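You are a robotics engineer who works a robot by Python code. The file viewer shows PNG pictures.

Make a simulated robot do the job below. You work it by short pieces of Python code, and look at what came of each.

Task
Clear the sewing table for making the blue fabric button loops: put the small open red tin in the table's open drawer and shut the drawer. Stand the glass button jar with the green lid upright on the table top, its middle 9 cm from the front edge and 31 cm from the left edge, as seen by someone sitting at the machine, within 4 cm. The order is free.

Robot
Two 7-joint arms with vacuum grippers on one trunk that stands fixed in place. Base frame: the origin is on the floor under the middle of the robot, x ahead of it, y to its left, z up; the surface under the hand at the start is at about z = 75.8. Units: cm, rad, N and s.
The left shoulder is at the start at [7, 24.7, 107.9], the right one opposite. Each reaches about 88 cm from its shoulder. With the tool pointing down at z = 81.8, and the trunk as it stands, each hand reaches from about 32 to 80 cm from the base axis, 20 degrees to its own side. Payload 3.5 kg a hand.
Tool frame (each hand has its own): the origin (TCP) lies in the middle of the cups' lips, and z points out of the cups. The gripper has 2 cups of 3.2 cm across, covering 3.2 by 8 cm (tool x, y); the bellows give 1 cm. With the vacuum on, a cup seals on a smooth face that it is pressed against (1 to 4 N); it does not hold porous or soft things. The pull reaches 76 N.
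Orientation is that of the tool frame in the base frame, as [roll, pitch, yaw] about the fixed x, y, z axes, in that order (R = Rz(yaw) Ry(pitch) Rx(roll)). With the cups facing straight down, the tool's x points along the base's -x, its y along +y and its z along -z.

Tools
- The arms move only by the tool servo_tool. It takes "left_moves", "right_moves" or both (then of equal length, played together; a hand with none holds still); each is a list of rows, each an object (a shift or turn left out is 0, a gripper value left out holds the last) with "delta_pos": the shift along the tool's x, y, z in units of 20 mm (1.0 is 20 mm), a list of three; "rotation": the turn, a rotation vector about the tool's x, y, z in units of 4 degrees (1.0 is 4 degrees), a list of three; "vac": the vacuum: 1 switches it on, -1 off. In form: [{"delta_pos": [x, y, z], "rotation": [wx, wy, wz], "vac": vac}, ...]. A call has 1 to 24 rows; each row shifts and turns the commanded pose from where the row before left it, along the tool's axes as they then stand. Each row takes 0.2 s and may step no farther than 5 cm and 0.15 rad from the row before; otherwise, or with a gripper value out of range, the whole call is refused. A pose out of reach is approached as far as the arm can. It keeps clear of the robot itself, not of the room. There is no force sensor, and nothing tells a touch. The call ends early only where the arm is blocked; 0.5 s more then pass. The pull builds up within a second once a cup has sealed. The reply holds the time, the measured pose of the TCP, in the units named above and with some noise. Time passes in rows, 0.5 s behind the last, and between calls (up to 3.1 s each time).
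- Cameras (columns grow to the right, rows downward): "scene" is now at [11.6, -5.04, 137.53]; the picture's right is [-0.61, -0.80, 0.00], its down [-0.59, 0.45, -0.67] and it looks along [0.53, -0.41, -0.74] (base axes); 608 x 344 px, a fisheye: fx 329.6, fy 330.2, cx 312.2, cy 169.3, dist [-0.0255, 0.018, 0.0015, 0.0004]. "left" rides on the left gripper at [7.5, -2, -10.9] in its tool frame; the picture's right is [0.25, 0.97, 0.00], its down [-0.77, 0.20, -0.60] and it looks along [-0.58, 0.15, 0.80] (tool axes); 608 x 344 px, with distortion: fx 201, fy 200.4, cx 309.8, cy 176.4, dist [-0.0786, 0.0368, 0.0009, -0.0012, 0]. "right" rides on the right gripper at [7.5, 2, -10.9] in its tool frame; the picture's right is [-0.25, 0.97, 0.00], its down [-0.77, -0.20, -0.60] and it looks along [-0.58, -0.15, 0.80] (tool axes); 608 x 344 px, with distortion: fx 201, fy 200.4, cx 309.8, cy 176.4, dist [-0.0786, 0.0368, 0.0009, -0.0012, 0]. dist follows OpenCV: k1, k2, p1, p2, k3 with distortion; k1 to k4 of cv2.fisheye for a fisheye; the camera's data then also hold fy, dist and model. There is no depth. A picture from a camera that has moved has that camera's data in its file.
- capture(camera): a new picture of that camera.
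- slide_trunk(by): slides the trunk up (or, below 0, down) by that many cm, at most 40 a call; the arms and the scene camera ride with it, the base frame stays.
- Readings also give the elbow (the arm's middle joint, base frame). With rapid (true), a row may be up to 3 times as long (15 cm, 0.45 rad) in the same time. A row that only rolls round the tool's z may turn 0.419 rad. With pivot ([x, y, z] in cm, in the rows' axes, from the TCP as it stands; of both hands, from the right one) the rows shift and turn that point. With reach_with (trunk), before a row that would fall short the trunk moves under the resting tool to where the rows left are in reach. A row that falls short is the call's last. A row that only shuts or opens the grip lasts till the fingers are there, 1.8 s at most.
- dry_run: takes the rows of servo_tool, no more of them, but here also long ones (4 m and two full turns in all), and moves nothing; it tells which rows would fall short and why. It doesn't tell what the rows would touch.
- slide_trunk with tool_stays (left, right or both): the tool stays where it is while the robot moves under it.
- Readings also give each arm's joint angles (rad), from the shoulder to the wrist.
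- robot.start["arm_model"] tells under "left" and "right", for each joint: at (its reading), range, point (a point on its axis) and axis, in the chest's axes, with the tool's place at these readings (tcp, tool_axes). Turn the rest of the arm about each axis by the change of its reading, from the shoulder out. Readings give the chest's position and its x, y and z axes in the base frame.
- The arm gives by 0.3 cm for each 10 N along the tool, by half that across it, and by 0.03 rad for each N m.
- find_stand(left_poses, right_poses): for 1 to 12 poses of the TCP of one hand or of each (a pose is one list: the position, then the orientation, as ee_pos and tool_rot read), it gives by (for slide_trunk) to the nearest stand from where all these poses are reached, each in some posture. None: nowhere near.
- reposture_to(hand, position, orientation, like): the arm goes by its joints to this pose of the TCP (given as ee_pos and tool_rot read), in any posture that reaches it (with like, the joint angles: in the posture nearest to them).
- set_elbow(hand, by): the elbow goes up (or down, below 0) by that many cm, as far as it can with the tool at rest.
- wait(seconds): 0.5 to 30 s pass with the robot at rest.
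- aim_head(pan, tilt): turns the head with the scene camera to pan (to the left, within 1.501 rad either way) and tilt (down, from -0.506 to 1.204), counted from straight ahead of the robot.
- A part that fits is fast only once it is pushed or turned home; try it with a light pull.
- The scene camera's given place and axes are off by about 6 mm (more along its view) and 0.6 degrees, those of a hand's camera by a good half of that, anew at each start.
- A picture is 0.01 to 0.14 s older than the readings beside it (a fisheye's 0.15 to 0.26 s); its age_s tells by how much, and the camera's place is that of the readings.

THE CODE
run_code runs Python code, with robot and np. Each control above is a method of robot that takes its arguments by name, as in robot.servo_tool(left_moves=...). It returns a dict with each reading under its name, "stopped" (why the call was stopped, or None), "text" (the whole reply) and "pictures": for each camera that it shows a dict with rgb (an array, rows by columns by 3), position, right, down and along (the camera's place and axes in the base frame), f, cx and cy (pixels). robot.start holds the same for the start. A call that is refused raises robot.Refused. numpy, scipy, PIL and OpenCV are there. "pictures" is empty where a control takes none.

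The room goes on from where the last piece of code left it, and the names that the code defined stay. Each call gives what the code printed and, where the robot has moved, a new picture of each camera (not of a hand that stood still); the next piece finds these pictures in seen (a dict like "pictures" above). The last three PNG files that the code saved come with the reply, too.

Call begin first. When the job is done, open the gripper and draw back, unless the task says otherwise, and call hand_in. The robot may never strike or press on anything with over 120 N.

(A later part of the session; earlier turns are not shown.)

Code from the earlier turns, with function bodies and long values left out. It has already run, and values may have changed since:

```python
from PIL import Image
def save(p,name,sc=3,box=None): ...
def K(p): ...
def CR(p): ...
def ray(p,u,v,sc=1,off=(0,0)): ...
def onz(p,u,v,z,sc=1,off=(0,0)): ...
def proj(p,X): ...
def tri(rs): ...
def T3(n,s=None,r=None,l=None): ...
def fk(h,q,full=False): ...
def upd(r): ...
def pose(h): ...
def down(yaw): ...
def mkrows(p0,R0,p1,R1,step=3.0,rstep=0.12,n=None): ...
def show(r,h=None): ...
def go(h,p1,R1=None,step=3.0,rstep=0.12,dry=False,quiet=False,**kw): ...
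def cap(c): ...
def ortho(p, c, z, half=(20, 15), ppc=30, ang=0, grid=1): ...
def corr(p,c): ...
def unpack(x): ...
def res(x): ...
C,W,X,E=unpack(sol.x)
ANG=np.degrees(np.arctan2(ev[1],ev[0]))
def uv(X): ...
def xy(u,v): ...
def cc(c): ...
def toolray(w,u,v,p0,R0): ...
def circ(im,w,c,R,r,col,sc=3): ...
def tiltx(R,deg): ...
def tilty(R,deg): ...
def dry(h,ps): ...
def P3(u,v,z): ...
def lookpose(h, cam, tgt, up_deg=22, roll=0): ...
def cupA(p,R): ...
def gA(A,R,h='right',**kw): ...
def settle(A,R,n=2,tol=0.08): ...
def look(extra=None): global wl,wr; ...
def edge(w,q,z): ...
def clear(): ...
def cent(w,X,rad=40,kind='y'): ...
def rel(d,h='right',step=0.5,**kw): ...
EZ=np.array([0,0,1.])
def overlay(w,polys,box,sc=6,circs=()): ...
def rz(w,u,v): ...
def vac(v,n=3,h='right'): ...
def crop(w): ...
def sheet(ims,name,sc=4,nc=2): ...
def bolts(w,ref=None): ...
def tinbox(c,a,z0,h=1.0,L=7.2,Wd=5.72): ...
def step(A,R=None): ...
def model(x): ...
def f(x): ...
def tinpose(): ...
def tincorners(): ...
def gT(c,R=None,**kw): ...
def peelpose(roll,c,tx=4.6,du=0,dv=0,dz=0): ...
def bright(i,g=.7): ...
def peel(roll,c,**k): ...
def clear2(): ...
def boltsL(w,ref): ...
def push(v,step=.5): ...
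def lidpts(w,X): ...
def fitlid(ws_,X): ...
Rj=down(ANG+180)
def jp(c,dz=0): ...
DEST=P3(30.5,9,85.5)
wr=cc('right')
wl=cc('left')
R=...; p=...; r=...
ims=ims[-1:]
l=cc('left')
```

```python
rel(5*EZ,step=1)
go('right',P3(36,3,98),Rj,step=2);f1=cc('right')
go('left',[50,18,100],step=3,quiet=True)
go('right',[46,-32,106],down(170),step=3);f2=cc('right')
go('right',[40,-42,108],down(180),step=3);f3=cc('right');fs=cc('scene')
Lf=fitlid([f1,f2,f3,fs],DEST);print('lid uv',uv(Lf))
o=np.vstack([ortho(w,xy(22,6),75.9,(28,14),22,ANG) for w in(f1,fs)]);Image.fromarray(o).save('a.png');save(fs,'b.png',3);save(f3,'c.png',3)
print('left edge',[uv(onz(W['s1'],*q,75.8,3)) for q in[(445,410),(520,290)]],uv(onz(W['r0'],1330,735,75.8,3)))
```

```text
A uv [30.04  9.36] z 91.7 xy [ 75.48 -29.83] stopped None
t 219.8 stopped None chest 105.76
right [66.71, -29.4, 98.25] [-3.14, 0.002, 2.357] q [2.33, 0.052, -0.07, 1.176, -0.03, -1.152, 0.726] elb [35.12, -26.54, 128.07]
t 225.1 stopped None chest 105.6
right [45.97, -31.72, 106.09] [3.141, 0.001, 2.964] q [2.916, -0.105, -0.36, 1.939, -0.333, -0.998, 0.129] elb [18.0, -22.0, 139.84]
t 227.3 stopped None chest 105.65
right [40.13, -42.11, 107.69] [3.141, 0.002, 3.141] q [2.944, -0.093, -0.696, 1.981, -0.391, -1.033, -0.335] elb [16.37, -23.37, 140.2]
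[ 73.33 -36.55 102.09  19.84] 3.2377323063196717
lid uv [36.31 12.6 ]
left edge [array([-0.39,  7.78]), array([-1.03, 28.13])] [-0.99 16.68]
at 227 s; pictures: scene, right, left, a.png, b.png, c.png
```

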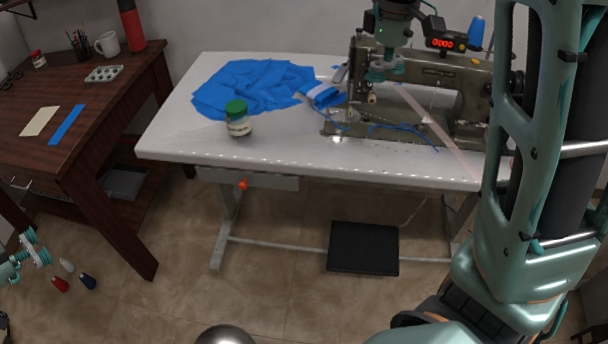

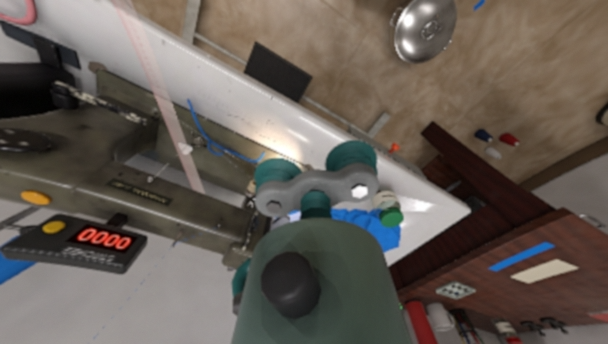

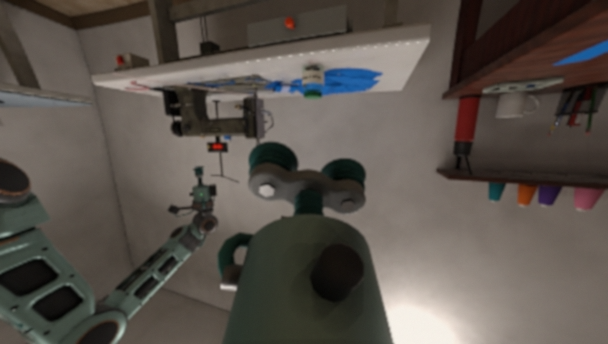

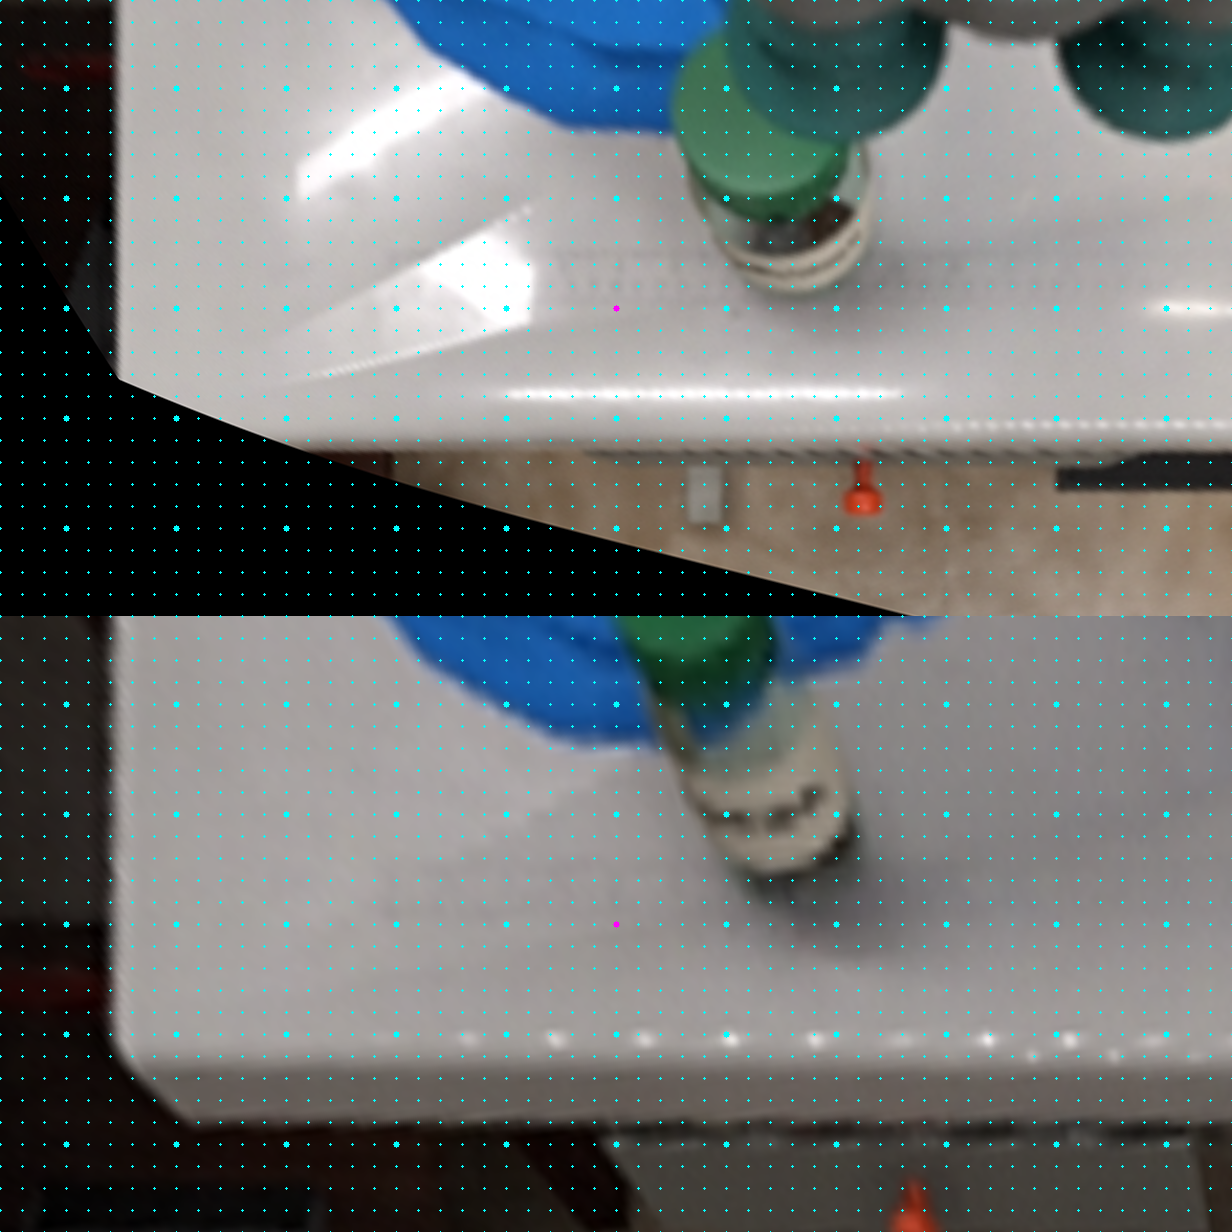

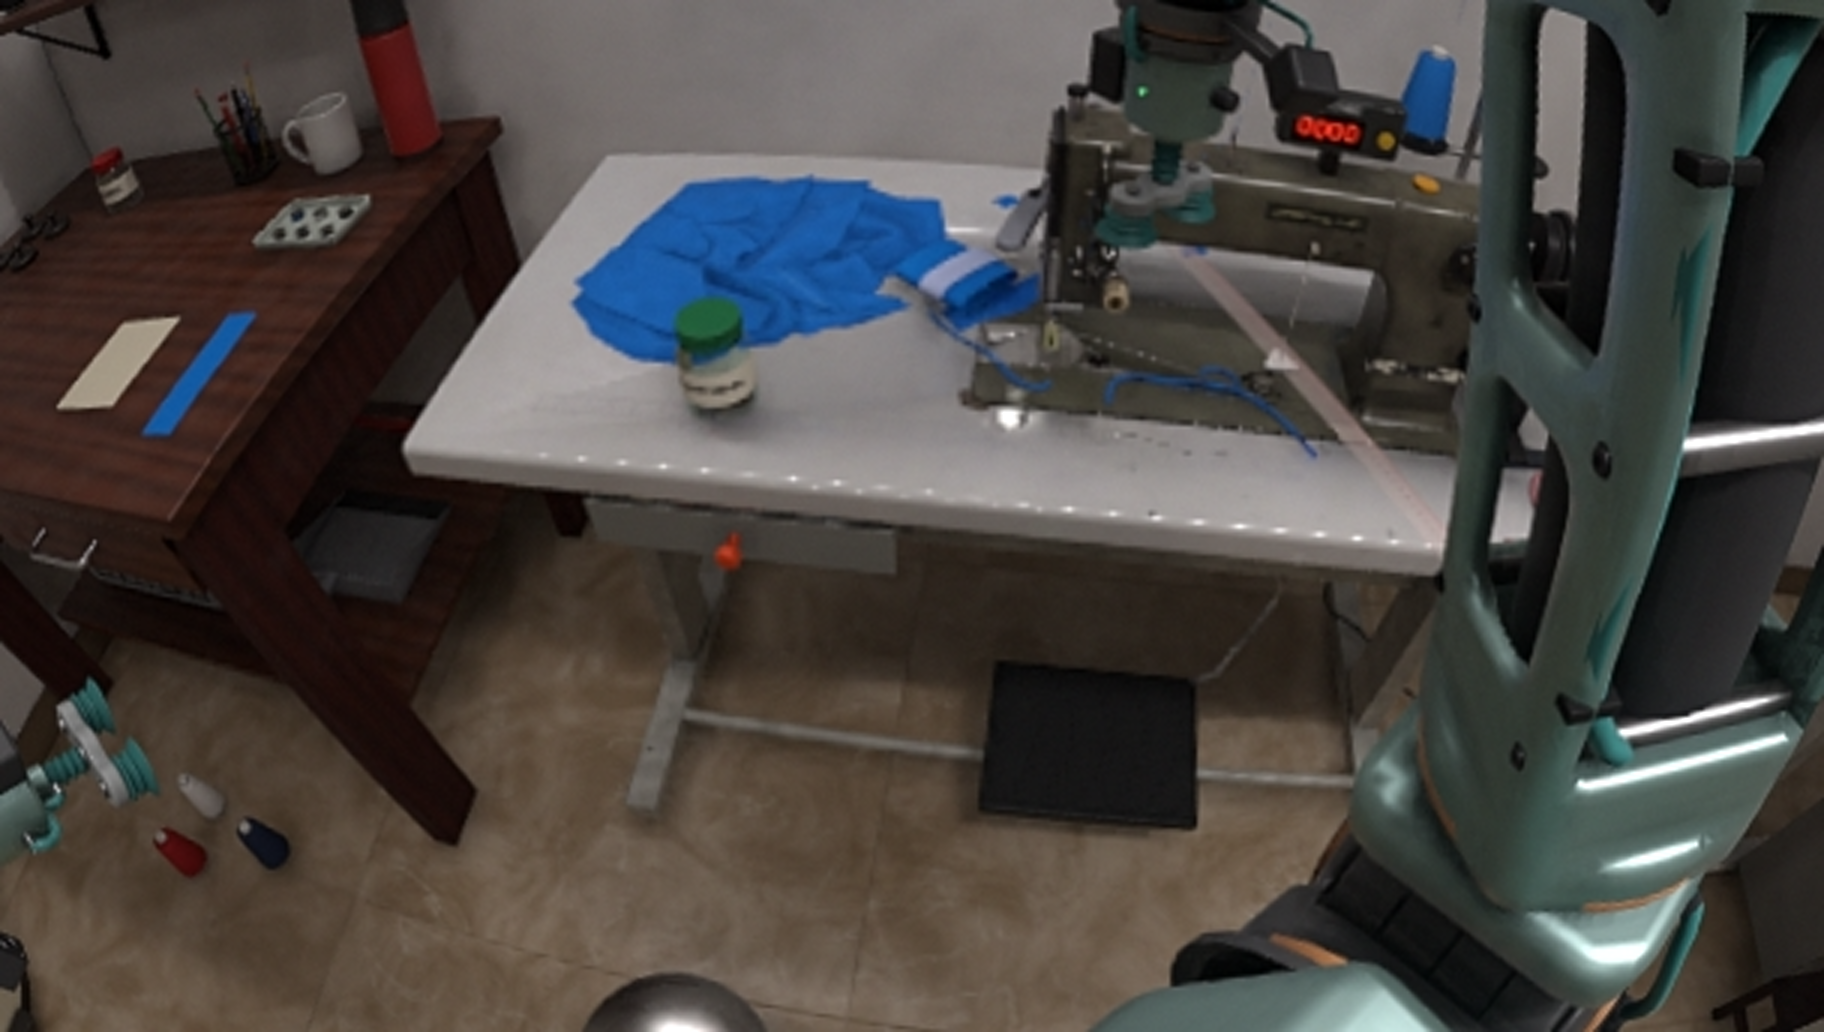

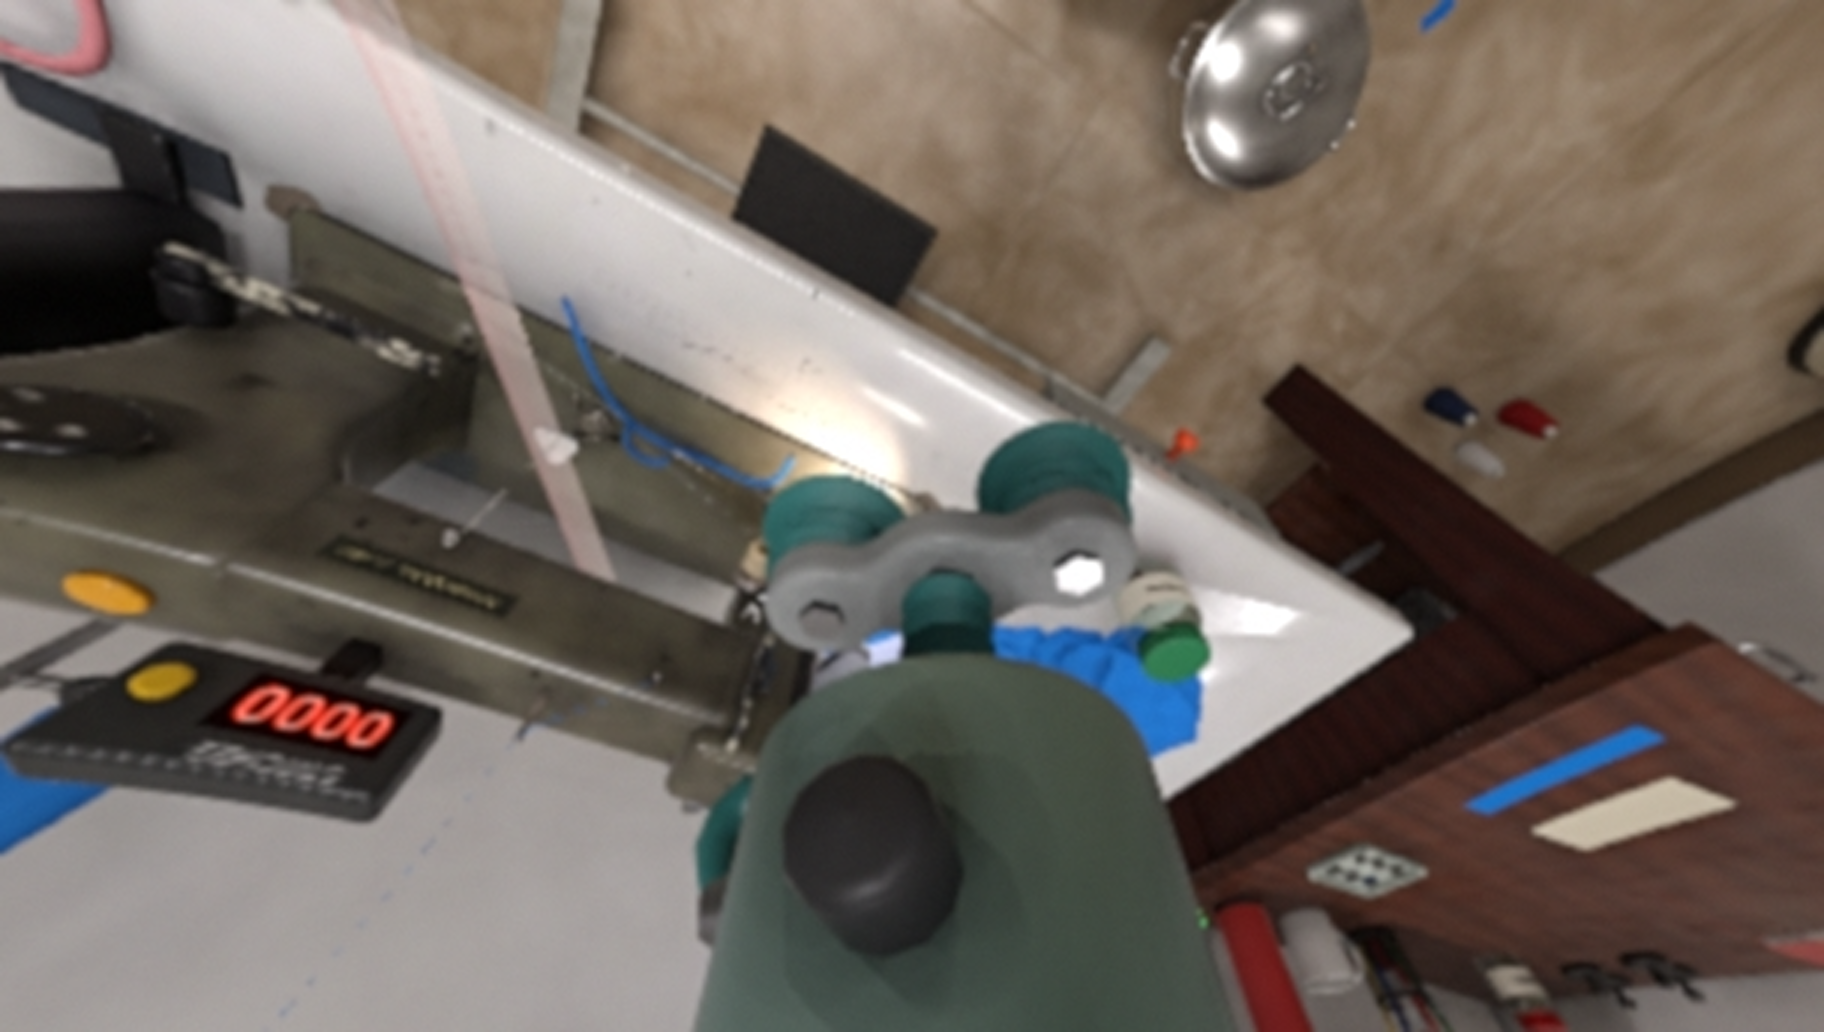

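```python
X_,e_=tri([ray(fs,709,317,3),ray(f3,1175,657,3)]);q=uv(X_);print(X_,e_,'from left',q[0]+0.7,'from front',q[1]+0.1)
print(uv(onz(fs,709,317,85.65,3)),uv(onz(f3,1175,657,85.65,3)))
print('knob',uv(tri([ray(fs,728,556,3),ray(f3,1186,441,3)])[0]))
```

```text
[ 75.39 -30.22  85.24] [0.13 0.13] from left 31.087856468487118 from front 9.673365059649171
[30.5   9.25] [31.02  9.17]
knob [32.7  -2.11]
at 227 s; pictures: none, as the robot has not moved
```

Request:
hand_in()

```text
Handed in.
```

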